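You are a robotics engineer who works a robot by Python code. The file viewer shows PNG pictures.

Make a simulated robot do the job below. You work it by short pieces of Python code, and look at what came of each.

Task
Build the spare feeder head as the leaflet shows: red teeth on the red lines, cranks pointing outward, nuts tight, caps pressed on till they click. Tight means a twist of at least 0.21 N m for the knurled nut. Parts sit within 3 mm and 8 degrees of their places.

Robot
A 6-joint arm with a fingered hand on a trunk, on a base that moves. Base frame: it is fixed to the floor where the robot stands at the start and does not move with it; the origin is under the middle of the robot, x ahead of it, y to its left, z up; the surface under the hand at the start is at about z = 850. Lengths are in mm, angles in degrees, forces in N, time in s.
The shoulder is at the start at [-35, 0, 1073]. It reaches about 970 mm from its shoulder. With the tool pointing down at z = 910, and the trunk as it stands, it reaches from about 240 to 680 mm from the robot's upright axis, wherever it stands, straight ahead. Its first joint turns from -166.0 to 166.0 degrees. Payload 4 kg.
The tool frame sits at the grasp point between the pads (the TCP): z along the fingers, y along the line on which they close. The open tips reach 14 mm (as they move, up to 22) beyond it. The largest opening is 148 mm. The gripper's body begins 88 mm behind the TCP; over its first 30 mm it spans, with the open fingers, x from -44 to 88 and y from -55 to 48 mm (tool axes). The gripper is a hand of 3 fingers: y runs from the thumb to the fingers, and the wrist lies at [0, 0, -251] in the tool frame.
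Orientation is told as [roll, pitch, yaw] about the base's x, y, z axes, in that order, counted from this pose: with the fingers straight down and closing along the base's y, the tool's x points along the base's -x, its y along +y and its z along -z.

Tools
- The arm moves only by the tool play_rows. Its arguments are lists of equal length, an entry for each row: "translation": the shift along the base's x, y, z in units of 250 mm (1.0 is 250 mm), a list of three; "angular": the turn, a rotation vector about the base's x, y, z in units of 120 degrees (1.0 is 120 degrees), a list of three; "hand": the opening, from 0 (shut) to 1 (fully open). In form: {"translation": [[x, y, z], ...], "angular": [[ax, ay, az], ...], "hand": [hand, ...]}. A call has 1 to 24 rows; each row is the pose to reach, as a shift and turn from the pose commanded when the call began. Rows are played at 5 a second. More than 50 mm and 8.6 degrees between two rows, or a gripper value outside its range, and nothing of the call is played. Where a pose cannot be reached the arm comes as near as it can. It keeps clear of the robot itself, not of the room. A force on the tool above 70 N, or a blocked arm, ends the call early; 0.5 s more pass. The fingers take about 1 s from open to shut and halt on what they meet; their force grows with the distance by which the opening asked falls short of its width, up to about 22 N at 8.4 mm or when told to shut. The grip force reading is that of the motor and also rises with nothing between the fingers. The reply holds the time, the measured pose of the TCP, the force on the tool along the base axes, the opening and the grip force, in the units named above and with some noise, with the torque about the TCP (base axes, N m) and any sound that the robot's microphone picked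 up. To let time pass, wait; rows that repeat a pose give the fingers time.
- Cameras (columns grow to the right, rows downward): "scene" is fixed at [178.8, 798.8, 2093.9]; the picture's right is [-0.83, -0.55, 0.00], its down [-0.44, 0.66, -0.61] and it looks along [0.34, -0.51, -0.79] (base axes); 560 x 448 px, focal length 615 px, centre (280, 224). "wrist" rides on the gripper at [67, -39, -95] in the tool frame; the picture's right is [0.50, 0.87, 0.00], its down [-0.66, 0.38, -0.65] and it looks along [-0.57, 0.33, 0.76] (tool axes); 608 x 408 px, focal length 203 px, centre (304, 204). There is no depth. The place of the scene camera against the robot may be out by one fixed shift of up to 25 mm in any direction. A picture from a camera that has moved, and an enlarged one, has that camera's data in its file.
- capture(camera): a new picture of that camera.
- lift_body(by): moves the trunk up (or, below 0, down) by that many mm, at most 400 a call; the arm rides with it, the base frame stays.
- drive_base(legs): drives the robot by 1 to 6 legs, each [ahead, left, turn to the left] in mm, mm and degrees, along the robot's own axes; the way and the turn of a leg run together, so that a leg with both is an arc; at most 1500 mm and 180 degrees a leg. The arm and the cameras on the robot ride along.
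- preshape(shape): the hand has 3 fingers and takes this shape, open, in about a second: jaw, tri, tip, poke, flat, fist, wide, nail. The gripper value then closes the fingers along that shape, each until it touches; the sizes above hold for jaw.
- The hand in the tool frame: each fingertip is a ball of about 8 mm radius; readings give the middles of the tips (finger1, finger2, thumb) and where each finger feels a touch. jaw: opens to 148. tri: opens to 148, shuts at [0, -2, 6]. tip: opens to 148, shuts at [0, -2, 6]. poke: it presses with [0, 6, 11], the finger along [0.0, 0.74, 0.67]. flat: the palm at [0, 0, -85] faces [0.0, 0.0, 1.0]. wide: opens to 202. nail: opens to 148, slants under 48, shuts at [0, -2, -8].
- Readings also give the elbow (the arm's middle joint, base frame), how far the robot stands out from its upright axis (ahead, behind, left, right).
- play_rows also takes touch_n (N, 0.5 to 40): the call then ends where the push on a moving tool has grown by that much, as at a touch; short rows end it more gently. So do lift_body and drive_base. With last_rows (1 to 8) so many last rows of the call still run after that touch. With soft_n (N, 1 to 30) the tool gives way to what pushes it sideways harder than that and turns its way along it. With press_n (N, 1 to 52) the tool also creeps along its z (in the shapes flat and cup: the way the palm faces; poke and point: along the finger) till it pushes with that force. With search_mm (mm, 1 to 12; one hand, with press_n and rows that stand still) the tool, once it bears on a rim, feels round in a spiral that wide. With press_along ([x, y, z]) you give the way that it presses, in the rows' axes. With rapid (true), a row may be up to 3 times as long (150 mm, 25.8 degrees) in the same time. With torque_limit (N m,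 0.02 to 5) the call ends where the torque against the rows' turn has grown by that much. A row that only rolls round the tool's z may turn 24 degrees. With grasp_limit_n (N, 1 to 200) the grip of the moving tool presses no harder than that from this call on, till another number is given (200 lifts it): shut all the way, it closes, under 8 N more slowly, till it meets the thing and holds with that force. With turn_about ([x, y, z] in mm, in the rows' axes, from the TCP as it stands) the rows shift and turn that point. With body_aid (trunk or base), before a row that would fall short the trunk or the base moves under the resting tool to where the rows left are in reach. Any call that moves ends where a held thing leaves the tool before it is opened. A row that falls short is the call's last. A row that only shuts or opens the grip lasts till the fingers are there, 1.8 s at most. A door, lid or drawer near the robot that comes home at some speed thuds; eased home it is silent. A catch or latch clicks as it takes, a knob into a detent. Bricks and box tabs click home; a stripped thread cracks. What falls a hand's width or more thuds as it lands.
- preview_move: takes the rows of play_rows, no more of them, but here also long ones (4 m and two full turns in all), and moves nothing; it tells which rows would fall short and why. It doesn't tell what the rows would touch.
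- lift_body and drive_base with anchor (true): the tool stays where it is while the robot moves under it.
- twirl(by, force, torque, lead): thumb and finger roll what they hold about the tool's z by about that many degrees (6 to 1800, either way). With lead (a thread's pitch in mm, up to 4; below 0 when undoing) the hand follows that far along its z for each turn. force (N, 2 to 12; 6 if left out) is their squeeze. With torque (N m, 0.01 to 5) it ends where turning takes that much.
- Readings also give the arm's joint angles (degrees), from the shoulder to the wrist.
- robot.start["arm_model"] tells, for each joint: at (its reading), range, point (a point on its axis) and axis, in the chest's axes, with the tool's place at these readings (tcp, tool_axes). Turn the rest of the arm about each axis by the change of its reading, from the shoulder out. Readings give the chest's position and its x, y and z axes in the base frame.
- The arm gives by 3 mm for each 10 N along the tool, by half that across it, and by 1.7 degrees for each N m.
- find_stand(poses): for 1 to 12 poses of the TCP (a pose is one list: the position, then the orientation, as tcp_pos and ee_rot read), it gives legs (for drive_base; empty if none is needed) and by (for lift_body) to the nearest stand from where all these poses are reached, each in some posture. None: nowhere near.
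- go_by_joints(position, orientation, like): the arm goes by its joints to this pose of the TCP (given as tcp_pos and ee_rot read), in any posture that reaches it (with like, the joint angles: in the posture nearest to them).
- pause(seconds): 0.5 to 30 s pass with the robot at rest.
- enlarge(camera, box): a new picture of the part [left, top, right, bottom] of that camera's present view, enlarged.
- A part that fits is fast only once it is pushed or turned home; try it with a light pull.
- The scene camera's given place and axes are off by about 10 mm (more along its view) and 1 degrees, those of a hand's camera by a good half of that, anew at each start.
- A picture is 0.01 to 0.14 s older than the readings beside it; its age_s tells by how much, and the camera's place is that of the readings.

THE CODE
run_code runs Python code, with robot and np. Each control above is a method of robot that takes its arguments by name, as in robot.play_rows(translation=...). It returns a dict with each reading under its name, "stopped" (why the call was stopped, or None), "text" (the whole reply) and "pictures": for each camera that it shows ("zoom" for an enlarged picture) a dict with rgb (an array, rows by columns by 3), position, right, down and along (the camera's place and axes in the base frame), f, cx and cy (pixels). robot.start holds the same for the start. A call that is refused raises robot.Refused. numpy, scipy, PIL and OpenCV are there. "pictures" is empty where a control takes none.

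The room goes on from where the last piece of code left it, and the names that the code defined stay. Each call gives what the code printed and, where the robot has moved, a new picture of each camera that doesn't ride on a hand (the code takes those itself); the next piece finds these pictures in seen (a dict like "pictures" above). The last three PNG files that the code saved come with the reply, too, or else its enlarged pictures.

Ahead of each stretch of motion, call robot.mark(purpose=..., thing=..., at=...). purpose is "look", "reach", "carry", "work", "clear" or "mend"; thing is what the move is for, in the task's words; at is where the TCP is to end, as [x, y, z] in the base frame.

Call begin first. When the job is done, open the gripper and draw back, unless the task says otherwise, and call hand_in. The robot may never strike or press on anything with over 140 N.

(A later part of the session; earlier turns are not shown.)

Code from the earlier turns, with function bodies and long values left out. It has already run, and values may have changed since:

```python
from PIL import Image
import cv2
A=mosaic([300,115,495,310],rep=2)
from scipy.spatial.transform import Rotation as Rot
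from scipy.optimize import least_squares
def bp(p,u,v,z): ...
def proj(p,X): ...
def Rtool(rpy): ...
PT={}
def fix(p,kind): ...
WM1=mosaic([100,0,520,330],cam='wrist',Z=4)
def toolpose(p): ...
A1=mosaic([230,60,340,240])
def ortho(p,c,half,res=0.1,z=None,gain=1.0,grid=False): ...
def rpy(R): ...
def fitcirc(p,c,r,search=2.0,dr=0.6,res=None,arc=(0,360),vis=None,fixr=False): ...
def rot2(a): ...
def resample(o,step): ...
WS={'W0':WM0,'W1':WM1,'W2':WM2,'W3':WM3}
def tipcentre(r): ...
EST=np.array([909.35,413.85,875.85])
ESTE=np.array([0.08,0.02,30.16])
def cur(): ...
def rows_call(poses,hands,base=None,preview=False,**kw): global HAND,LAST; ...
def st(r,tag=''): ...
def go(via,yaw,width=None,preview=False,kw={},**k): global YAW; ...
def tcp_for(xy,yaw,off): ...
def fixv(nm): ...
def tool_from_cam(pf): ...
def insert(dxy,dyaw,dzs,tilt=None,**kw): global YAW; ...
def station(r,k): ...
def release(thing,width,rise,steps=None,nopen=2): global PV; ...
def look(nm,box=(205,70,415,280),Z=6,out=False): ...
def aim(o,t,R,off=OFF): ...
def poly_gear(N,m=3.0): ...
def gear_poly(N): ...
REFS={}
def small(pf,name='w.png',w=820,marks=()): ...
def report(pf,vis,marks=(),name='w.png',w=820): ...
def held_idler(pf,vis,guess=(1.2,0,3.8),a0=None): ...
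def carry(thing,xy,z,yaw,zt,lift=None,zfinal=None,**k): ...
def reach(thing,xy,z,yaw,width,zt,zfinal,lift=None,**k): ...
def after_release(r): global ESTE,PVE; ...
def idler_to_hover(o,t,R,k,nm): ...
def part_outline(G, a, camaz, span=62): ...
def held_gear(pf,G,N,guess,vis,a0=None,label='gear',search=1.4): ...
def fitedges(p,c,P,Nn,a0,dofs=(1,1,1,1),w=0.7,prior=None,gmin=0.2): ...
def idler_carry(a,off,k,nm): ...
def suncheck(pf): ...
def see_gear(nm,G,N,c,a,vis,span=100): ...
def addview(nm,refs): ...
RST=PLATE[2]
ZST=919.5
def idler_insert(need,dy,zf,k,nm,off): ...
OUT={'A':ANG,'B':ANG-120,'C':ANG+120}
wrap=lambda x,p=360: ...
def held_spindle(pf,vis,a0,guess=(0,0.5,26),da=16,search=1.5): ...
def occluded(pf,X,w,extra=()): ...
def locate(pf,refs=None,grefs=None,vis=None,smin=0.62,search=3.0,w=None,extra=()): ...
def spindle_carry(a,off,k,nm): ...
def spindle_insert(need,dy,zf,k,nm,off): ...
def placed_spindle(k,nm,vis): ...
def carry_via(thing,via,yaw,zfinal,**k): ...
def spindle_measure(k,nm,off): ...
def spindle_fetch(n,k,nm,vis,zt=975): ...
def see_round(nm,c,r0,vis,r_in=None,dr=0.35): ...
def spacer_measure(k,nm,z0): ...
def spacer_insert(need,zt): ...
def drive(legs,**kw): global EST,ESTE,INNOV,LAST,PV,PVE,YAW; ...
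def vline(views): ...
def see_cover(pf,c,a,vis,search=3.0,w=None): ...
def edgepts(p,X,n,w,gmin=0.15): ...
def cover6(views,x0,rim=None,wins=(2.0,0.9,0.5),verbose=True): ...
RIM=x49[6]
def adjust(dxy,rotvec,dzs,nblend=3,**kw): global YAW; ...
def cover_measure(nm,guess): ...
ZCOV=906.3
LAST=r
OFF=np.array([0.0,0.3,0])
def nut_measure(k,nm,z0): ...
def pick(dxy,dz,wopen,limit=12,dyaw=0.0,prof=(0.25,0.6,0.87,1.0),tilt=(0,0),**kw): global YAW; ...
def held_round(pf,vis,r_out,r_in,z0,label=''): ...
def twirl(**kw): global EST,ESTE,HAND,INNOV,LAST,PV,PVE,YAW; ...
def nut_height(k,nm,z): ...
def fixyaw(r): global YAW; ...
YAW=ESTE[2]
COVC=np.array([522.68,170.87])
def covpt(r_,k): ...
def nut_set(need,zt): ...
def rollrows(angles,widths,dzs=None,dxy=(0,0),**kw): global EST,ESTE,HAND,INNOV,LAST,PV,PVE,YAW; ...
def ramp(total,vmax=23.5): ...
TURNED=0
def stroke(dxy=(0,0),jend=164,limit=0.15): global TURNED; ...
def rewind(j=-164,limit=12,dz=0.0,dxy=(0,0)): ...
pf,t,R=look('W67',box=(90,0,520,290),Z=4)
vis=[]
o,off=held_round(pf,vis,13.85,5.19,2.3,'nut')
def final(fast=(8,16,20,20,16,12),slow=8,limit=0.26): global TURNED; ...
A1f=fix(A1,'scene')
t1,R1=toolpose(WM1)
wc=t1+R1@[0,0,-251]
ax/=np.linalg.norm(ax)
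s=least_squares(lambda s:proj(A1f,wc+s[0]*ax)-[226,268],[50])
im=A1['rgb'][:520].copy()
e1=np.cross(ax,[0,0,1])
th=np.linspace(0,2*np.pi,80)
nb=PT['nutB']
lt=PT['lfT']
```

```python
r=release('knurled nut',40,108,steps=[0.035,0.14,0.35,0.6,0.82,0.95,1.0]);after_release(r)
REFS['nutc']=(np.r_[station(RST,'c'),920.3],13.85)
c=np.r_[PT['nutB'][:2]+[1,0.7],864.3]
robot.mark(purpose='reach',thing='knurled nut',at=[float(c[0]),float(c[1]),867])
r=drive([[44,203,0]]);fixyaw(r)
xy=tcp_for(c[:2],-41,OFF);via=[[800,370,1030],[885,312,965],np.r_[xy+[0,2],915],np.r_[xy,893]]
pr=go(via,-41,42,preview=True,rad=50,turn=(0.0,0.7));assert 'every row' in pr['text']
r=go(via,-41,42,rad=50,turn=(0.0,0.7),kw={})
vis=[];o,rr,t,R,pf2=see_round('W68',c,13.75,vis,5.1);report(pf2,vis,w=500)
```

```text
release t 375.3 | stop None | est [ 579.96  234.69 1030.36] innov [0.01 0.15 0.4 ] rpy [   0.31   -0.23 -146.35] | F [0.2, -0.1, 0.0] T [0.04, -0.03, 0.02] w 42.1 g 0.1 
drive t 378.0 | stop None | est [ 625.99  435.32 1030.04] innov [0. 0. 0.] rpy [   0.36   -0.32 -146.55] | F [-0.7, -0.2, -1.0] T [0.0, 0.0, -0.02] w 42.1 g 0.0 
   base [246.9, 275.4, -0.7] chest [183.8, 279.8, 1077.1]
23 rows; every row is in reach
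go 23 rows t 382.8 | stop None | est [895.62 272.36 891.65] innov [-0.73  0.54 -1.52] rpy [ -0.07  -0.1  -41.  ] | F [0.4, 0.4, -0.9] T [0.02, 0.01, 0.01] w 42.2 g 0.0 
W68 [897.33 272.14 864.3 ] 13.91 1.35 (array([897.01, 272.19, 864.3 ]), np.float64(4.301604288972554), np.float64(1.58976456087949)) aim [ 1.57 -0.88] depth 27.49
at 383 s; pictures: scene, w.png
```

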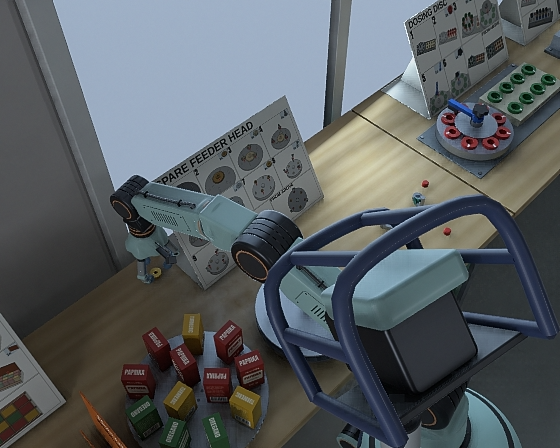

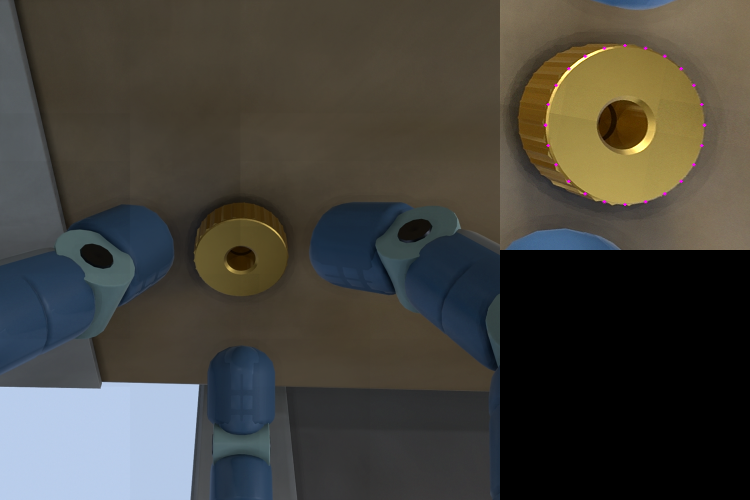

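```python
r=pick(aim(o,t,R,OFF),-(t[2]-o[2]-2.3),39,limit=12)
pf,t,R=look('W69');o,off=held_round(pf,[],13.85,5.19,2.2,'nut')
assert 19<r['width']<30 and r['grasp_force']>6
yaw=36;xy=tcp_for(station(RST,'a'),yaw,off);REFS.pop('stA')
r=carry_via('knurled nut',[np.r_[EST[:2]+[0,2],905],[870,305,950],[730,255,985],np.r_[xy,980],np.r_[xy,938.5+off[2]]],yaw,926+off[2],rad=55,turn=(0.28,0.95));print(r['joint angles'])
need,zt,off=nut_measure('a','W70',off[2])
pf=locate(fix(WS['W70'],'wrist'));camaz=yaw+210;X=np.r_[covpt(RST,'a'),ZCOV];print('own hole',fitcirc(pf,X,4.6,search=1.5,fixr=True,arc=(camaz-80,camaz+80))[0]-X)
```

```text
pick t 385.1 | stop None | est [897.62 271.85 867.84] innov [0.85 0.76 2.76] rpy [  0.06   0.15 -40.98] | F [-0.3, 1.4, -0.6] T [0.05, -0.03, 0.02] w 22.9 g 8.2 {'mean force': [-0.06, 0.18, -0.01], 'touch': [[11.7, 8.4, 4.5], [-13.4, 8.0, 4.7], [1.3, -12.0, 5.7]]}
   >> mean force: [-0.06, 0.18, -0.01]
   tips [[17.3, 10.0, 5.3], [-18.3, 10.5, 5.1], [-0.6, -16.4, 6.2]] (array([-0.6 ,  2.87]), np.float64(19.270839517860235))
  nut bore [-0.02  0.64  2.2 ] 0.81 rim [0.16 0.39 2.2 ] 13.64 1.06 tips [-0.6   2.87] -> [-0.62  0.95  3.17]
18 rows; every row is in reach
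go 18 rows t 389.2 | stop None | est [548.36  88.76 941.14] innov [ 0.57 -1.25 -0.59] rpy [ 0.17  0.15 35.94] | F [0.1, 0.4, 0.5] T [-0.04, 0.01, -0.01] w 23.2 g 12.2 {'touch': [[11.7, 8.9, 5.0], [-13.7, 8.0, 4.4], [-0.5, -11.1, 5.2]]}
[30.8, 5.6, 0.0, 124.5, 7.3, 42.0, -162.4]
locate [-1.11  1.48  1.2  -0.16] {'tipA': [0.01, 0.2], 'knob': [-0.0, -0.21]} {}
  nut bore [-1.05  1.7   3.17] 0.87 rim [-0.76  1.5   3.17] 13.92 0.81 tips [0.02 1.86] -> [-0.47  1.32  2.56]
need [ 0.78 -0.38] top z 939.1774592343636
locate [-1.11  1.48  1.2  -0.16] {'tipA': [0.01, 0.2], 'knob': [-0.0, -0.21]} {}
own hole [-0.19  0.05  0.  ]
at 389 s; pictures: scene, w.png
```

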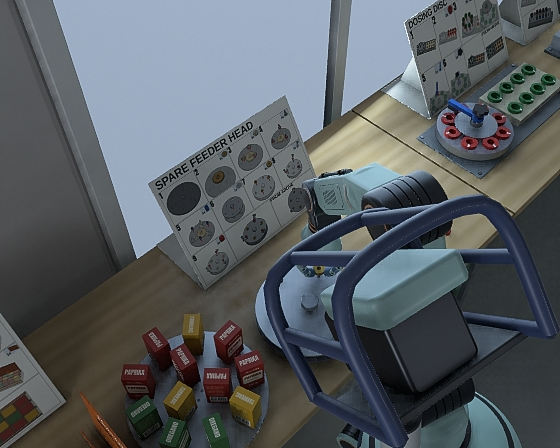

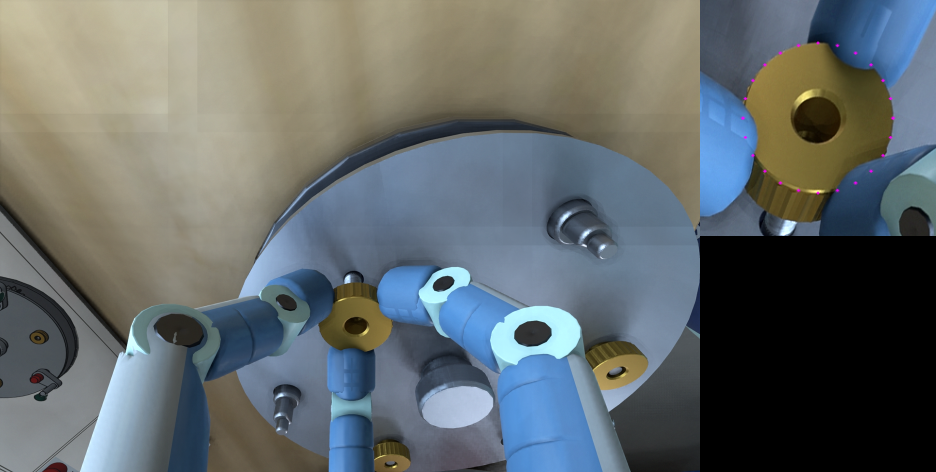

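```python
def nut_set(need,zt):
    z0=EST[2];h=zt-925.8;st_=np.array([1.5,1.5,1.2,1.2,1.5,1.7,1.7,1.2,1,1,1,1,1,1,1]);st_[:2]+=(h-12.6)/2
    r=insert(need,0,st_,tilt=(0,0),touch_n=5);print('down',z0-EST[2],'of',h);return abs(z0-EST[2]-h)<2.2
ok=nut_set(need+[-0.15,0],zt)
pf,t,R=look('W71',box=(90,0,520,290),Z=5);vis=[];pf=locate(pf,extra=[(t+R@[0,0,0],t+R@[0,0,16],15)]);o,off=held_round(pf,vis,13.85,5.19,2.6,'nut');t,R=tool_from_cam(pf);print(o,station(RST,'a'),t);report(pf,vis,w=500)
```

```text
insert t 392.2 | stop stopped in row 13: the force on the tool changed by as much as was asked; the commanded pose now lies on the row's line, as far along as the tool got | est [548.82  89.01 928.47] innov [-0.18  0.71  6.6 ] rpy [-0.2  -0.15 35.96] | F [0.8, 0.3, 1.1] T [-0.02, 0.0, 0.01] w 24.1 g 11.7 {'touch': [[10.8, 9.1, 4.9], [-12.2, 8.9, 5.7], [1.1, -11.0, 4.9]]}
down 12.673134767855345 of 13.377459234363641
locate [ 0.5   0.8  -0.12  0.1 ] {'tipA': [-0.03, 0.01], 'knob': [0.09, -0.78], 'nutb': [-0.05, 0.28]} {}
  nut bore [-0.96  2.14  2.59] 0.95 rim [-0.59  1.93  2.59] 13.94 0.88 tips [-1.13  2.57] -> [-0.72  2.01  2.77]
[548.34  91.66 925.24] [547.8   91.01] [548.93  89.62 928.01]
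at 392 s; pictures: scene, w.png
```

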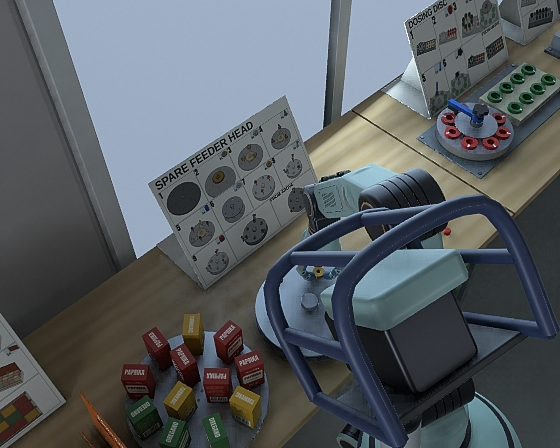

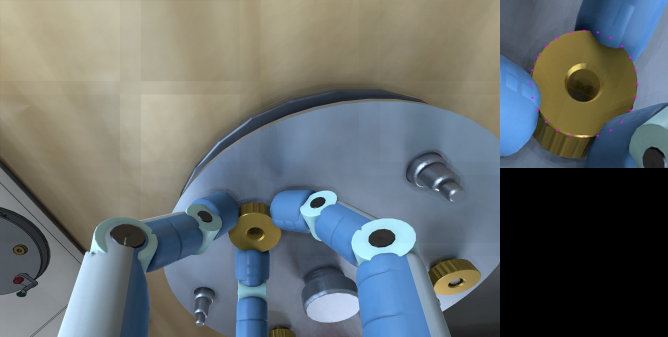

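```python
robot.mark(purpose='work',thing='knurled nut',at=[float(EST[0]-0.6),float(EST[1]+1.9),922.5]);TURNED=0
r=stroke(dxy=(-0.6,1.9))
for i in range(3):
    if r['stopped']: break
    r=rewind();print('   tips',tipcentre(r)[:2])
    r=stroke()
pf,t,R=look('W72',box=(90,0,520,290),Z=4);vis=[];o,off=held_round(pf,vis,13.85,5.19,2.5,'nut');print(o);report(pf,vis,w=500)
```

```text
roll t 395.8 | stop None | est [548.76  90.57 927.31] innov [ 1.34 -0.84 -0.06] rpy [  -0.43    0.11 -291.19] | F [2.8, -2.3, 0.3] T [-0.03, -0.04, 0.06] w 24.0 g 11.8 {'touch': [[11.7, 8.1, 5.6], [-11.8, 7.7, 5.0], [1.3, -12.2, 6.0]]}
   J7 164.4
   turned 328
roll t 401.3 | stop None | est [548.16  90.67 927.16] innov [-1.49  0.25 -0.39] rpy [-0.05 -0.35 37.11] | F [0.1, 0.3, 0.5] T [-0.02, 0.01, -0.01] w 22.8 g 8.6 {'touch': [[10.6, 7.0, 5.7], [-12.4, 7.8, 5.7], [-0.3, -12.7, 5.4]]}
   J7 -164.7
   tips (array([-1.1 ,  0.44]), np.float64(19.052992675926248))
roll t 405.0 | stop None | est [548.4   90.62 925.83] innov [ 0.6  -0.12 -0.46] rpy [  -0.46   -0.13 -291.39] | F [1.5, -0.2, 0.8] T [0.0, 0.0, 0.0] w 21.6 g 8.5 {'touch': [[10.4, 8.3, 4.9], [-12.6, 8.0, 5.5], [0.2, -12.3, 5.9]]}
   J7 164.1
   turned 656
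roll t 410.6 | stop None | est [548.37  90.7  925.96] innov [-0.09  0.19  0.33] rpy [-0.25 -0.52 36.45] | F [-1.0, 0.8, -0.7] T [0.0, 0.02, -0.02] w 21.6 g 8.4 {'touch': [[11.1, 7.2, 6.2], [-11.5, 7.6, 6.7], [0.3, -12.5, 6.3]]}
   J7 -164.3
   tips (array([-1.44,  0.23]), np.float64(18.854373860403477))
roll t 414.3 | stop None | est [548.29  90.45 924.95] innov [-0.18 -0.62  0.31] rpy [  -0.84   -0.34 -291.79] | F [0.7, 1.8, -0.6] T [0.04, -0.01, 0.02] w 22.9 g 8.3 {'touch': [[11.1, 7.0, 4.4], [-13.2, 7.4, 5.8], [-0.6, -13.4, 5.6]]}
   J7 163.9
   turned 985
roll t 420.0 | stop None | est [547.93  90.28 924.18] innov [-0.91 -0.43 -1.91] rpy [-0.18 -0.72 35.98] | F [-0.8, 0.2, 0.3] T [-0.01, -0.02, 0.0] w 24.8 g 8.3 {'touch': [[11.6, 6.9, 6.3], [-13.5, 9.2, 5.0], [-0.6, -13.3, 5.2]]}
   J7 -164.2
   tips (array([-1.3 ,  1.51]), np.float64(18.91621454711284))
roll t 423.6 | stop None | est [548.03  90.31 923.47] innov [0.25 0.08 1.06] rpy [  -0.43   -0.33 -292.15] | F [0.1, -0.1, -0.1] T [-0.02, 0.0, 0.02] w 24.8 g 12.3 {'touch': [[11.7, 5.8, 5.1], [-12.4, 8.5, 5.5], [-0.1, -13.4, 3.9]]}
   J7 164.3
   turned 1313
  nut bore [-1.11  0.12  2.51] 0.81 rim [-0.79 -0.13  2.51] 13.99 0.84 tips [-1.32  1.03] -> [-0.98 -0.02  2.76]
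[549.33  90.8  921.62]
at 424 s; pictures: scene, w.png
```

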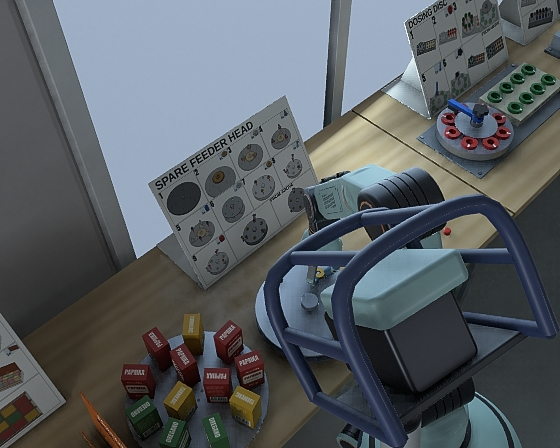

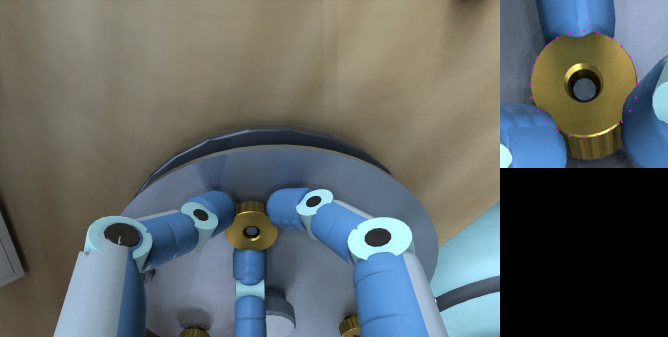

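```python
r=rewind(j=-155,limit=200,dz=-0.2,dxy=(0.3,0.3))
r=final(limit=0.27)
Af=fix(A,'scene');W0f=fixv('W0');tiles=[]
for n in ('cr1p','cr2p','cr3p'):
    c=PT[n];tiles+=[np.vstack([ortho(Af,c,60,0.25,z=860,gain=1.2),ortho(W0f,c,60,0.25,z=860,gain=1.2)])];print(n,c)
Image.fromarray(np.hstack(tiles)).save('w.png')
```

```text
roll t 429.2 | stop None | est [548.27  90.82 923.13] innov [-0.13  0.53 -0.36] rpy [-0.2  -0.76 27.33] | F [-0.6, 0.8, -0.1] T [0.01, 0.07, 0.01] w 24.3 g 15.8 {'touch': [[12.0, 6.7, 4.8], [-12.9, 6.8, 4.9], [0.2, -11.7, 5.2]]}
   J7 -155.5
roll t 435.3 | stop None | est [548.47  90.8  922.83] innov [ 0.5  -0.05  1.01] rpy [  -0.34    0.89 -208.21] | F [2.3, -2.9, -0.4] T [-0.02, 0.02, 0.24] w 25.3 g 22.2 {'touch': [[10.1, 8.5, 4.8], [-11.0, 9.2, 5.3], [0.0, -13.7, 4.6]]}
   J7 80.4
   turned 1549 [[14.4, 8.8, 4.6], [-14.1, 12.5, 4.8], [-1.0, -17.4, 5.0]]
cr1p [ 504.45 -166.82  896.05]
cr2p [ 402.33 -105.13  896.04]
cr3p [ 449.56 -271.99  896.05]
at 435 s; pictures: scene, w.png
```

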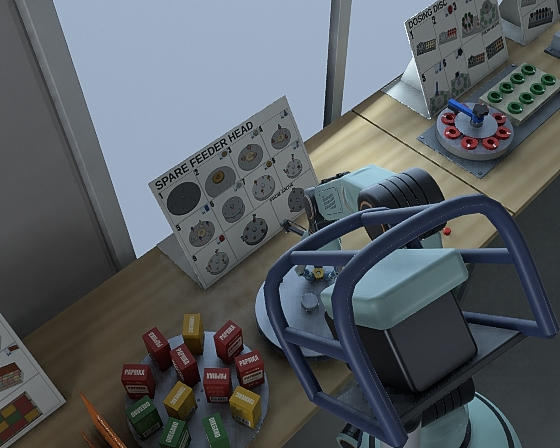

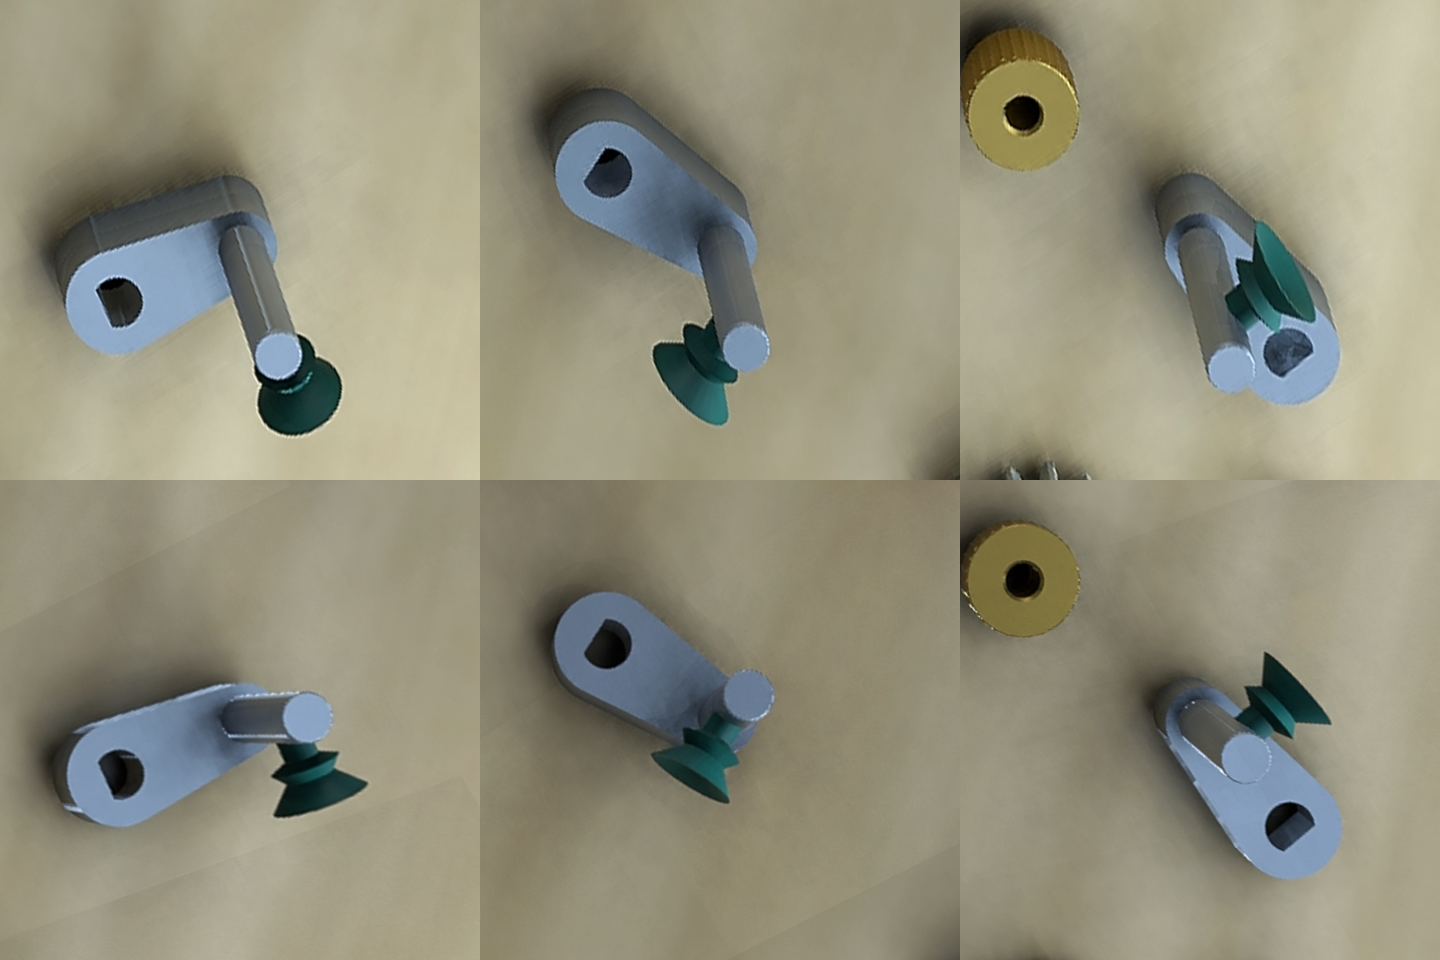

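```python
r=rollrows([2,4,6,8,10,12,14,16,18,20],[0]*10,torque_limit=0.07);print(r['fingertips'])
```

```text
roll t 436.6 | stop stopped in row 3: the torque grew by the amount asked; the commanded pose is now the measured one | est [548.74  90.42 922.61] innov [ 0.67 -0.94 -0.56] rpy [  -0.49    0.9  -212.34] | F [0.8, -2.6, -0.2] T [-0.04, 0.04, 0.32] w 24.8 g 22.1 {'touch': [[10.3, 7.0, 5.1], [-12.2, 8.3, 5.0], [0.4, -13.9, 4.7]]}
   J7 84.3
[[14.4, 8.8, 4.6], [-14.3, 12.3, 5.4], [0.0, -19.6, 5.3]]
at 437 s; pictures: scene
```

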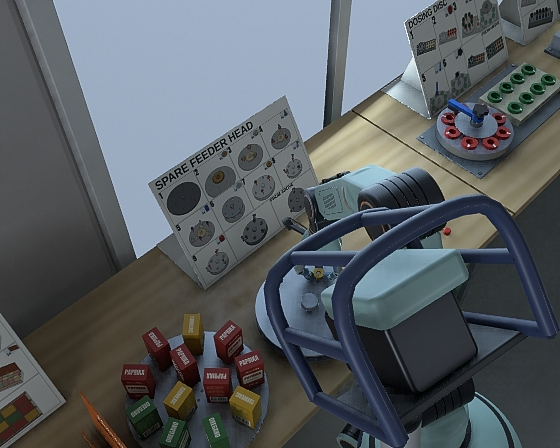

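```python
REFS['nuta']=(np.r_[station(RST,'a'),920.3],13.85)
r=release('knurled nut',40,46,steps=[0.08,0.3,0.62,0.88,1.0]);after_release(r)
CR={'cr1':(np.array([474.05,-180.2]),23.8),'cr2':(np.array([373.8,-86.6]),-33.0),'cr3':(np.array([471.2,-297.9]),129.9)}
c,al=CR['cr2'];gy=al-90
r=reach('crank',c+rot2(al)@[0,-2],918,gy,60,975,866.5,rad=55,turn=(0.03,0.95))
pf,t,R=look('W73',box=(190,50,430,280));vis=[]
post,rp,s=fitcirc(pf,np.r_[c+rot2(al)@[33.6,0],895.5],5.7,search=3,vis=vis);print('post',post,rp)
hub,rb,s=fitcirc(pf,np.r_[c,861.5],13,search=3,arc=(al+95,al+265),vis=vis);print('hub',hub,rb,'tool',t)
im=ortho(pf,np.r_[hub[:2]+rot2(al)@[12,0],861.5],36,0.1,gain=1.3);im=cv2.warpAffine(im,cv2.getRotationMatrix2D((359.5,359.5),-al,1),(720,720))[160:560]
for x in range(-15,50,5): cv2.line(im,(int(360+(x-12)*10),0),(int(360+(x-12)*10),400),(255,0,0) if x else (255,255,0),1)
for y in range(-15,20,5): cv2.line(im,(0,200-y*10),(720,200-y*10),(255,0,0) if y else (255,255,0),1)
Image.fromarray(im).save('w0.png');report(pf,vis,w=600)
```

```text
release t 439.0 | stop None | est [548.32  90.49 968.14] innov [-0.52  0.08 -0.57] rpy [  -0.52    0.97 -212.66] | F [0.6, -1.8, -0.2] T [0.02, 0.0, 0.02] w 38.8 g 0.0 
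15 rows; every row is in reach
go 15 rows t 442.5 | stop None | est [373.04 -87.87 917.53] innov [ 0.4   0.51 -0.57] rpy [   0.14   -0.03 -123.12] | F [0.3, 0.5, -1.1] T [-0.01, 0.0, 0.0] w 56.1 g 0.1 
post [ 400.8  -104.17  895.5 ] 5.617293004870398
hub [372.3  -85.95 861.5 ] 12.955053820303345 tool [373.02 -87.11 917.66]
at 442 s; pictures: scene, w0.png, w.png
```

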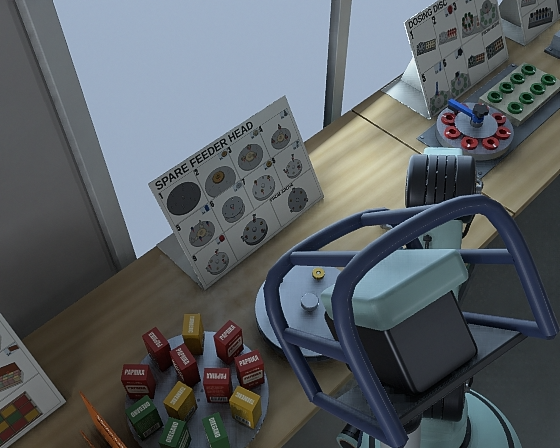

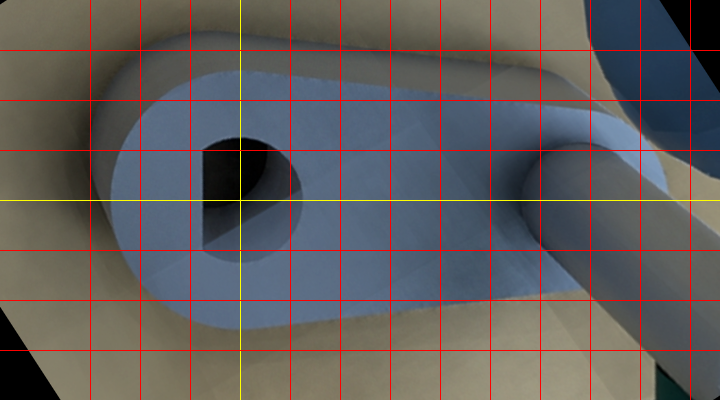

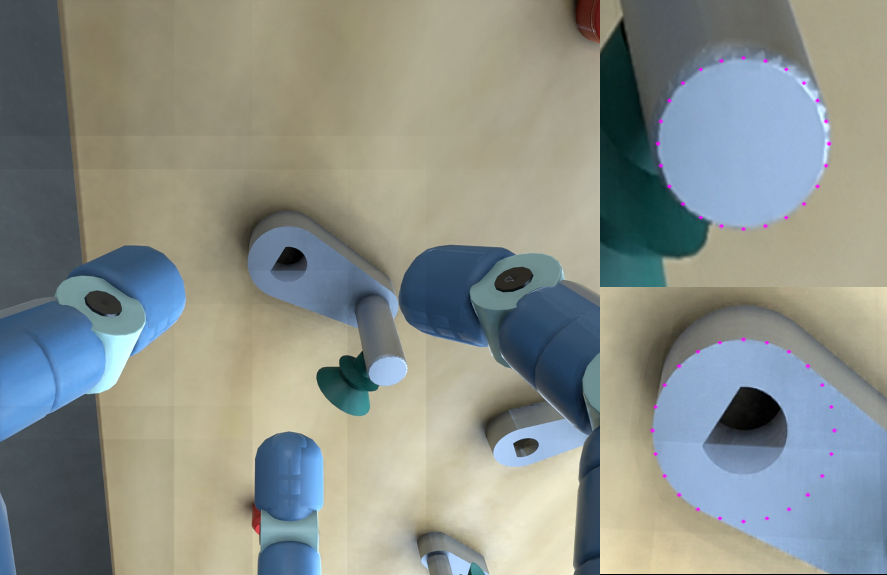

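```python
def crank_outline():
    b=np.arcsin(4/34);th=np.linspace(np.pi/2-b,3*np.pi/2+b,90);big=12.97*np.c_[np.cos(th),np.sin(th)]
    th=np.linspace(-np.pi/2+b,np.pi/2-b,50);sm=9*np.c_[np.cos(th),np.sin(th)]+[34,0]
    P,Nn=resample(np.vstack([big,sm]),0.3);m=P[:,0]<24
    a=np.arccos(-3.75/6.25);th=np.linspace(-a,a,60);Ph,Nh=resample(6.25*np.c_[np.cos(th),np.sin(th)],0.25)
    return np.vstack([P[m],Ph]),np.vstack([Nn[m],Nh])
CP,CN=crank_outline()
def see_crank(pf,c,al,vis,w=None,label='crank',search=3.0):
    t,R=tool_from_cam(pf);w=LAST['width'] if w is None else w;c=np.array(c,float)
    post,rp,sp=fitcirc(pf,np.r_[c[:2]+rot2(al)@[34,0],c[2]+34],5.65,search=search+2.5,fixr=True)
    hole,rh,sh=fitcirc(pf,c,6.25,search=search,fixr=True,arc=(al-120,al+120))
    d=post-hole;al=al+wrap(np.degrees(np.arctan2(d[1],d[0]))-al)
    X=np.c_[CP@rot2(al).T+hole[:2],np.full(len(CP),c[2])];ex=[(post-[0,0,34],post-[0,0,3],6.5)]
    vis_=~np.repeat([occluded(pf,x+[0,0,0.5],w+5,ex) for x in X[::4]],4)[:len(X)]
    x,n,e=fitedges(pf,hole,CP[vis_],CN[vis_],al,w=0.8,prior=lambda y:[(y[2]-c[2])/1.0]);post,rp,sp=fitcirc(pf,np.r_[x[:2]+rot2(x[3])@[34,0],x[2]+34],5.65,search=2.5,fixr=True)
    lean=rot2(-x[3])@(post[:2]-x[:2])-[34,0]
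    v=ortho(pf,np.r_[x[:2]+rot2(x[3])@[8,0],x[2]],25,0.1);v=np.clip(v*min(2.5,220/max(np.percentile(v,98),1)),0,255).astype(np.uint8)
    for q in ((CP[vis_][::3]-[8,0])@rot2(x[3]).T): cv2.circle(v,(int(round((249.5+q[0]*10)*16)),int(round((249.5-q[1]*10)*16))),14,(255,0,255),-1,cv2.LINE_AA,4)
    vis.append(v);print('  %s'%label,x,'n',n,'err',round(e,3),'in tool',R.T@(x[:3]-t),'post top off (along, across)',lean,round(sp,2));return x[:3],x[3],R.T@(x[:3]-t),lean
def crank_pick(o,al,t,limit=12):
    global YAW
    tE,R=cur();e=ESTE.copy();e[:2]=0;Q=Rtool(e);dz=-(t[2]-o[2]-4.3)
    d0=o[:2]+rot2(al)@[0,-2]-t[:2];d1=o[:2]+rot2(al)@[2.3,0]-t[:2]
    poses=[(np.r_[tE[:2]+d,tE[2]+dz*f],Q) for d,f in((d0*0.7,0.15),(d0,0.4),(d0,0.68),(d0,0.88),(0.5*(d0+d1),0.98),(d1,1.0))]
    r=rows_call(poses+[poses[-1]]*2,[60/148]*4+[54/148,46/148,0,0],(tE,R),grasp_limit_n=limit);st(r,'pick');print('   tips',r['fingertips']);return r
print(tipcentre(LAST))
vis=[];o,al,off,lean=see_crank(pf,hub,al,vis)
r=crank_pick(o,al,t)
pf,t,R=look('W74',box=(190,70,430,300));o,al,off,lean=see_crank(pf,np.r_[o[:2],t[2]-4.3],al,vis,label='held');report(pf,vis,w=650)
```

```text
(array([-0.4 ,  0.09]), np.float64(36.8942952604911), array([7.3, 6.4, 6. ]))
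  crank [372.3  -86.06 861.34 -32.84] n 447 err 0.017 in tool [ 0.5  -1.38 56.31] post top off (along, across) [-0.11  0.13] 1.07
pick t 445.5 | stop None | est [373.6  -88.24 866.4 ] innov [-1.27 -0.33  1.69] rpy [   0.08    0.03 -123.2 ] | F [0.4, -0.5, -1.0] T [0.0, 0.0, 0.0] w 26.2 g 11.8 {'mean force': [-0.13, 0.16, -0.15], 'touch': [[12.6, 8.9, 5.0], [-12.0, 9.0, 4.4], [-0.5, -13.5, 5.3]]}
   >> mean force: [-0.13, 0.16, -0.15]
   tips [[17.1, 9.4, 6.2], [-17.2, 9.4, 4.7], [0.5, -18.7, 5.4]]
  held [371.46 -86.69 863.38 -31.16] n 257 err 0.034 in tool [ 0.24 -1.75  3.77] post top off (along, across) [-0.34  0.59] 0.95
at 446 s; pictures: scene, w.png
```

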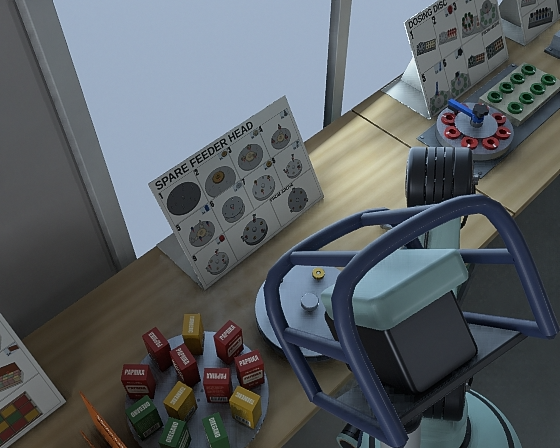

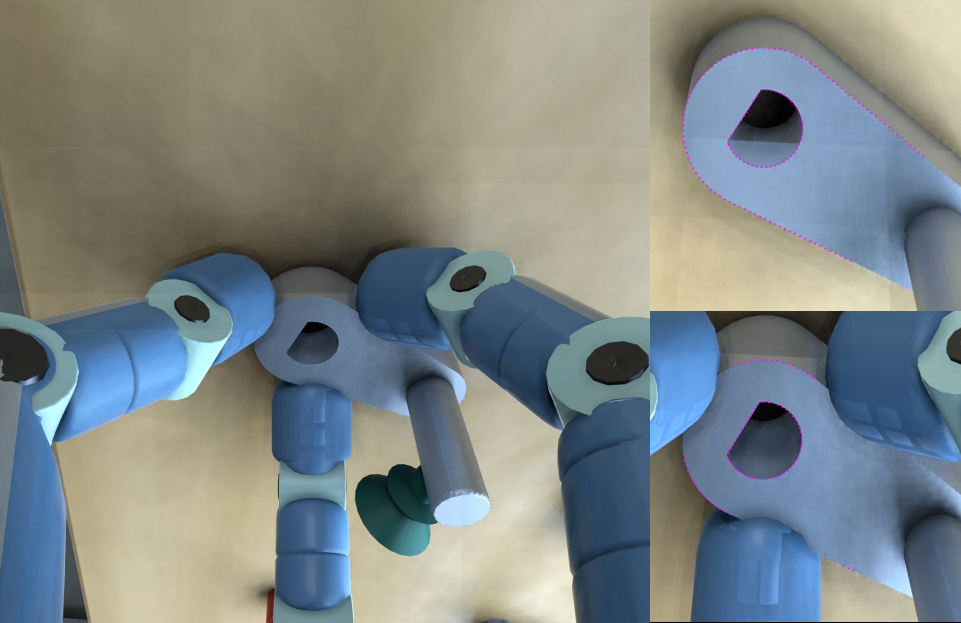

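```python
DANG={'A':OUT['A']-2.0,'B':OUT['B']+0.85,'C':OUT['C']-0.2}
for k in 'ABC': REFS['tip'+k]=(np.r_[station(96,k),933.1],2.6)
for k in 'abc': REFS['st'+k.upper()]=(np.r_[station(RST,k),ZST],3.0)
def crank_measure(k,nm,off,al):
    pf,t,R=look(nm,box=(70,0,540,300),Z=5);vis=[];hp=t+R@off;ex=[(hp,hp+[0,0,-12],14),(hp,hp+np.r_[rot2(al)@[34,0],0],14),(hp+np.r_[rot2(al)@[34,0],0],hp+np.r_[rot2(al)@[34,-8],30],16)]
    pf=locate(pf,extra=ex,refs=[n for n in REFS if n!='tip'+k]);t,R=tool_from_cam(pf);o,al,off,lean=see_crank(pf,t+R@off,al,vis,label='held',search=1.5)
    need=station(96,k)-o[:2];da=wrap(DANG[k]-al);print('need',need,'turn',round(da,2),'top z',round(o[2],2));report(pf,vis,w=750);return need,da,o[2],off,pf
al+=0.4;yaw=ESTE[2]+wrap(DANG['B']-al);xy=tcp_for(station(96,'B'),yaw,off)
r=carry_via('crank',[np.r_[EST[:2],975],np.r_[xy,980],np.r_[xy,949.5+off[2]]],yaw,925+off[2],rad=45,turn=(0.12,0.95))
need,da,zt,off,pf=crank_measure('B','W75',off,DANG['B'])
```

```text
19 rows; every row is in reach
go 19 rows t 449.7 | stop None | est [456.72  99.13 952.49] innov [ 0.39  0.15 -1.02] rpy [  -0.15   -0.1  -224.14] | F [-0.3, -0.1, -0.6] T [0.02, 0.01, 0.02] w 25.6 g 12.4 {'touch': [[12.3, 9.4, 5.3], [-11.5, 9.6, 4.9], [-0.3, -12.8, 4.7]]}
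locate [-0.25 -0.03  0.    0.  ] {'knob': [0.0, 0.0]} {}
  held [ 456.68   99.68  947.56 -131.66] n 231 err 0.058 in tool [-0.31 -0.48  4.67] post top off (along, across) [-0.47  0.68] 0.69
need [1.13 0.41] turn -0.07 top z 947.56
at 450 s; pictures: scene, w.png
```

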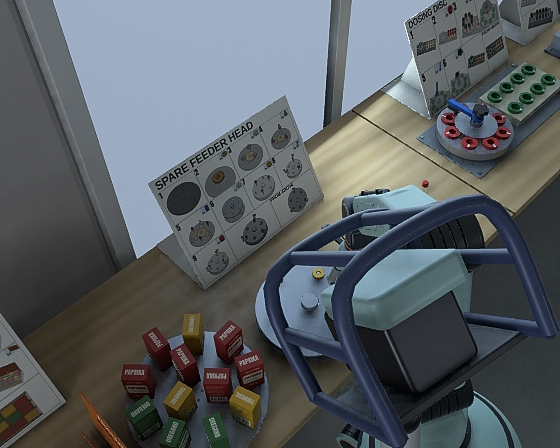

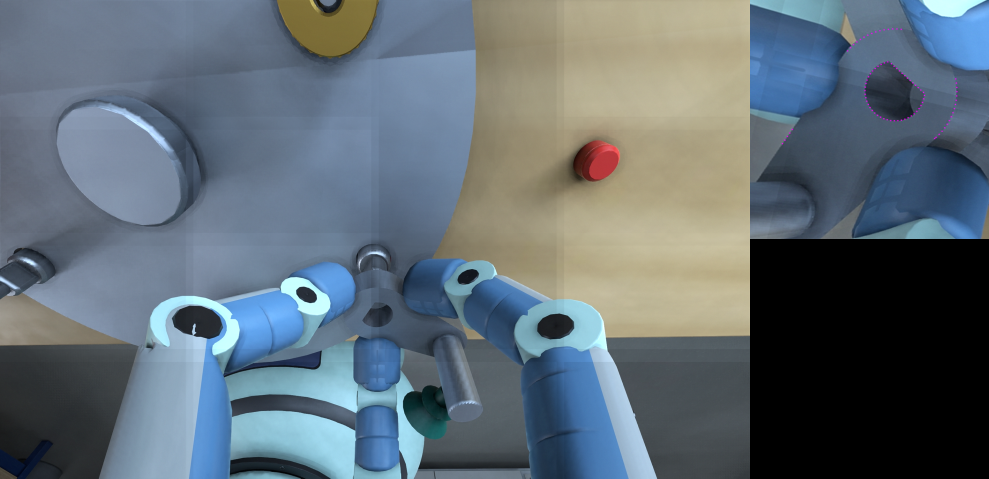

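```python
def cover_refs(pf,k,vis=None):
    t,R=tool_from_cam(pf);camaz=rpy(R)[2]+210;out=[]
    for kk in 'ABC':
        X=np.r_[covpt(96,kk),ZCOV];d=pf['position']-X;az=np.degrees(np.arctan2(d[1],d[0]));q=proj(pf,X);Hh,W=pf['rgb'].shape[:2]
        if not(20<q[0]<W-20 and 20<q[1]<Hh-20) or (kk!=k and occluded(pf,X,LAST['width'])): continue
        o_,_,s_=fitcirc(pf,X,8.55,search=1.8,fixr=True,arc=(az-85,az+85),vis=vis);print('   hole',kk,o_[:2]-X[:2],round(s_,2));out.append((kk,o_[:2]-X[:2]))
    th=np.radians(np.arange(0,360,1.0));n=np.c_[np.cos(th),np.sin(th),0*th];X=np.r_[COVC,ZCOV]+RIM*n;d=X-pf['position'];ok,e=edgepts(pf,X,n,2.0);ok&=((n*d).sum(1)>0)&(d@pf['along']>20)
    idx=[i for i in np.where(ok)[0] if not occluded(pf,X[i],LAST['width']+6)]
    if len(idx)>15:
        def f(x): return np.r_[[(np.linalg.norm(bp(pf,*e[i],ZCOV)[:2]-COVC-x)-RIM)/0.1 for i in idx],x/2]
        s=least_squares(f,[0.,0.],loss='cauchy');print('   rim',s.x,len(idx),'az',np.degrees(th[idx]).min(),np.degrees(th[idx]).max())
    return out
vis=[];cover_refs(pf,'B',vis)
a_=WS['W75']['rgb'];u,v=proj(pf,np.r_[station(96,'B'),935]);c1=a_[int(v-230):int(v+190),int(u-180):int(u+240)].astype(float)
c1=np.clip((c1-np.percentile(c1,1))/(np.percentile(c1,97)-np.percentile(c1,1))*255,0,255).astype(np.uint8)
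Image.fromarray(cv2.resize(c1,None,fx=1.8,fy=1.8,interpolation=cv2.INTER_CUBIC)).save('w.png')
```

```text
hole B [0.24 0.34] 1.2
   hole C [ 0.23 -0.22] 1.1
   rim [0.4 0.4] 101 az 106.0 276.0
at 450 s; pictures: w.png
```

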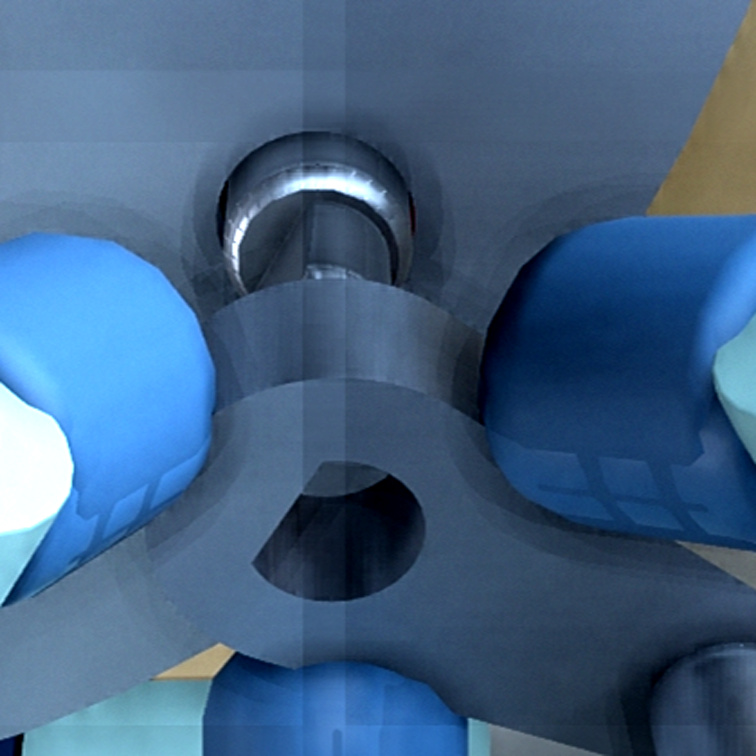

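```python
def crank_insert(k,need,da,zt,nm,off):
    inward=-np.array([np.cos(np.radians(OUT[k])),np.sin(np.radians(OUT[k]))]);z0=EST[2]
    h=zt-925;st_=np.array([0.8,1,1.2,1.5,2,2,1.5,1.2,1.2,1.5,2,2,2,1.5,1.2,1,1,1,1,1]);st_[:2]+=(h-23)/2
    r=insert(need+0.3*inward,da,st_,tilt=(0,0),touch_n=6);print('down',z0-EST[2],'of',h)
    return crank_measure(k,nm,off,DANG[k])
need,da,zt,off,pf=crank_insert('B',need+[0.25,0.3],-0.3,zt,'W76',off)
```

```text
insert t 454.3 | stop stopped in row 20: the force on the tool changed by as much as was asked; the commanded pose now lies on the row's line, as far along as the tool got | est [458.43  99.72 929.12] innov [ 0.13 -0.35  3.79] rpy [  -0.22   -0.05 -224.59] | F [0.2, 0.8, 1.5] T [0.02, 0.0, 0.02] w 25.3 g 11.8 {'touch': [[12.2, 10.0, 5.2], [-11.7, 9.3, 5.5], [0.1, -12.8, 4.5]]}
down 23.371084524145772 of 22.558347140231263
locate [0. 0. 0. 0.] {} {}
  held [ 458.52  100.44  925.07 -133.03] n 190 err 0.033 in tool [-0.3  -0.55  4.  ] post top off (along, across) [-0.72  0.21] 0.64
need [-0.71 -0.35] turn 1.31 top z 925.07
at 454 s; pictures: scene, w.png
```

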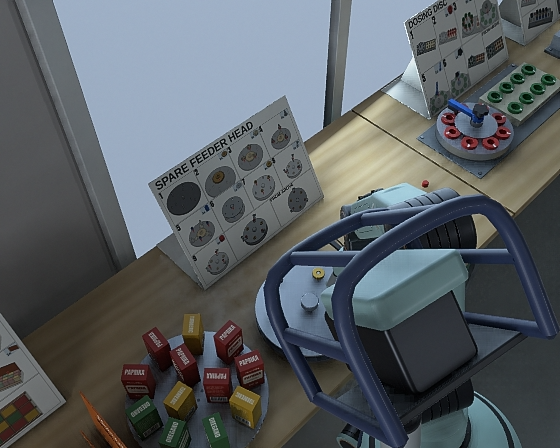

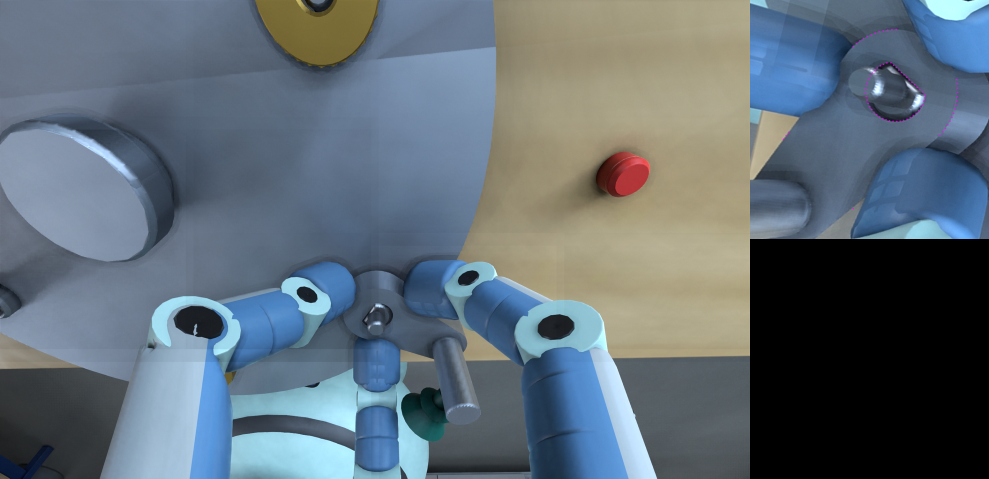

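```python
def crank_release(k,nm):
    pr=go([np.r_[EST[:2],984]],YAW,preview=True);assert 'every row' in pr['text']
    r=release('crank',66,984-EST[2],steps=[0.07,0.27,0.56,0.84,1.0]);after_release(r)
    pf,t,R=look(nm,box=(70,0,540,300),Z=4);pf=locate(pf,refs=[n for n in REFS]);vis=[]
    o,al,_,lean=see_crank(pf,np.r_[station(96,k),925],DANG[k],vis,label='placed '+k);print('   off',o[:2]-station(96,k),'angle off outward',round(wrap(al-OUT[k]),2));report(pf,vis,w=600,name='w0.png');return al
CA_={};CA_['B']=crank_release('B','W77')
c,al=CR['cr3'];gy=al-210;c=c+[-1,0]
r=reach('crank',c+rot2(al)@[0,-2],918,gy,60,990,866.5,rad=60,turn=(0.03,0.92))
pf,t,R=look('W78',box=(190,50,430,280));vis=[];o,al,off,lean=see_crank(pf,np.r_[c,861.4],al,vis);report(pf,vis,w=600)
```

```text
5 rows; every row is in reach
release t 456.9 | stop None | est [457.86 100.46 984.41] innov [-0.71  0.94  0.52] rpy [  -0.19   -0.05 -224.59] | F [-0.2, -0.2, 0.2] T [-0.03, 0.01, 0.0] w 65.9 g 0.1 
locate [ 0.14 -0.63 -0.5  -0.01] {'tipC': [-0.01, 0.01], 'knob': [0.01, -0.01]} {}
  placed B [ 456.27  100.15  923.11 -129.63] n 391 err 0.078 in tool [-0.96  0.77 60.86] post top off (along, across) [ 0.84 -0.25] 0.89
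   off [-1.54  0.05] angle off outward 2.95
25 rows; every row is in reach
go 25 rows t 462.6 | stop None | est [ 472.1  -297.11  917.44] innov [ 0.52 -0.69 -0.77] rpy [  0.12  -0.04 -80.02] | F [-0.6, 0.2, -0.7] T [0.02, 0.0, 0.02] w 60.5 g 0.1 
  crank [ 469.6  -298.77  860.45  130.23] n 440 err 0.018 in tool [-1.46 -2.96 56.45] post top off (along, across) [-0.03  0.21] 0.62
at 463 s; pictures: scene, w0.png, w.png
```

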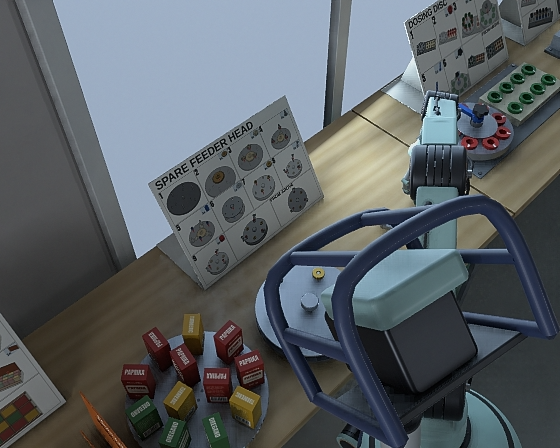

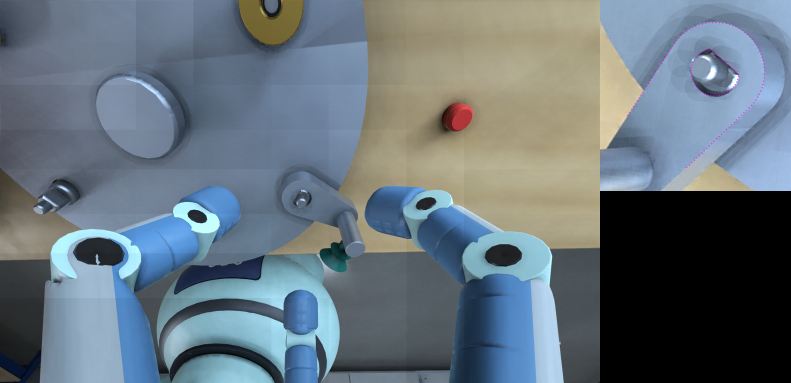

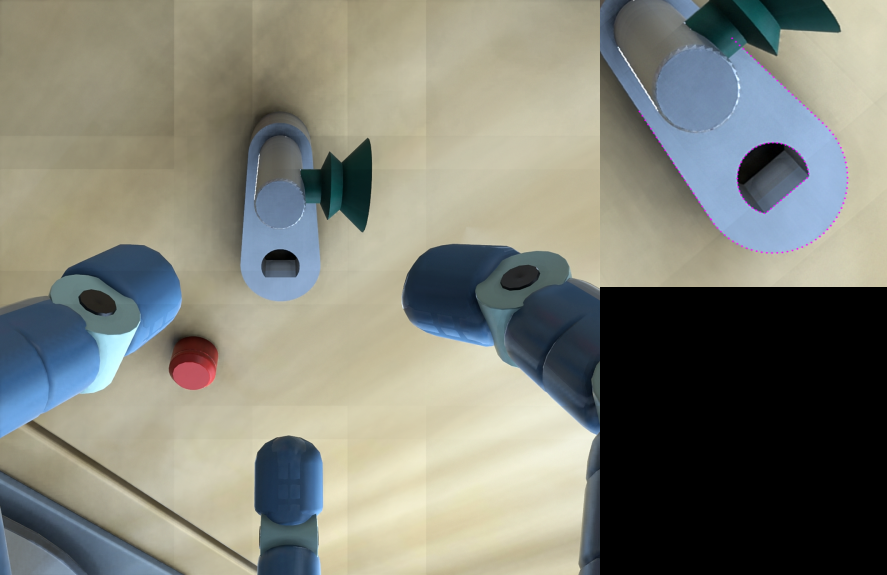

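```python
r=crank_pick(o,al,t)
pf,t,R=look('W79',box=(190,70,430,300));vis=[];o,al,off,lean=see_crank(pf,t+R@np.r_[rot2(-30)@[-1.5,0],4.2],al,vis,label='held',search=2);report(pf,vis,w=650)
```

```text
pick t 465.8 | stop None | est [ 468.83 -297.62  865.36] innov [ 1.35 -0.54  0.16] rpy [  0.09  -0.04 -80.01] | F [-0.6, -0.5, -0.6] T [0.03, 0.03, 0.02] w 31.0 g 12.4 {'mean force': [0.03, -0.2, 0.2], 'touch': [[13.1, 5.0, 3.3], [-9.4, 5.7, 4.5], [1.3, -17.2, 4.9]]}
   >> mean force: [0.03, -0.2, 0.2]
   tips [[15.6, 9.9, 4.0], [-15.5, 8.7, 2.9], [0.1, -22.3, 5.4]]
  held [ 466.69 -298.36  862.45  129.38] n 266 err 0.042 in tool [ 0.21 -2.39  3.12] post top off (along, across) [1.57 0.55] 0.68
at 466 s; pictures: scene, w.png
```

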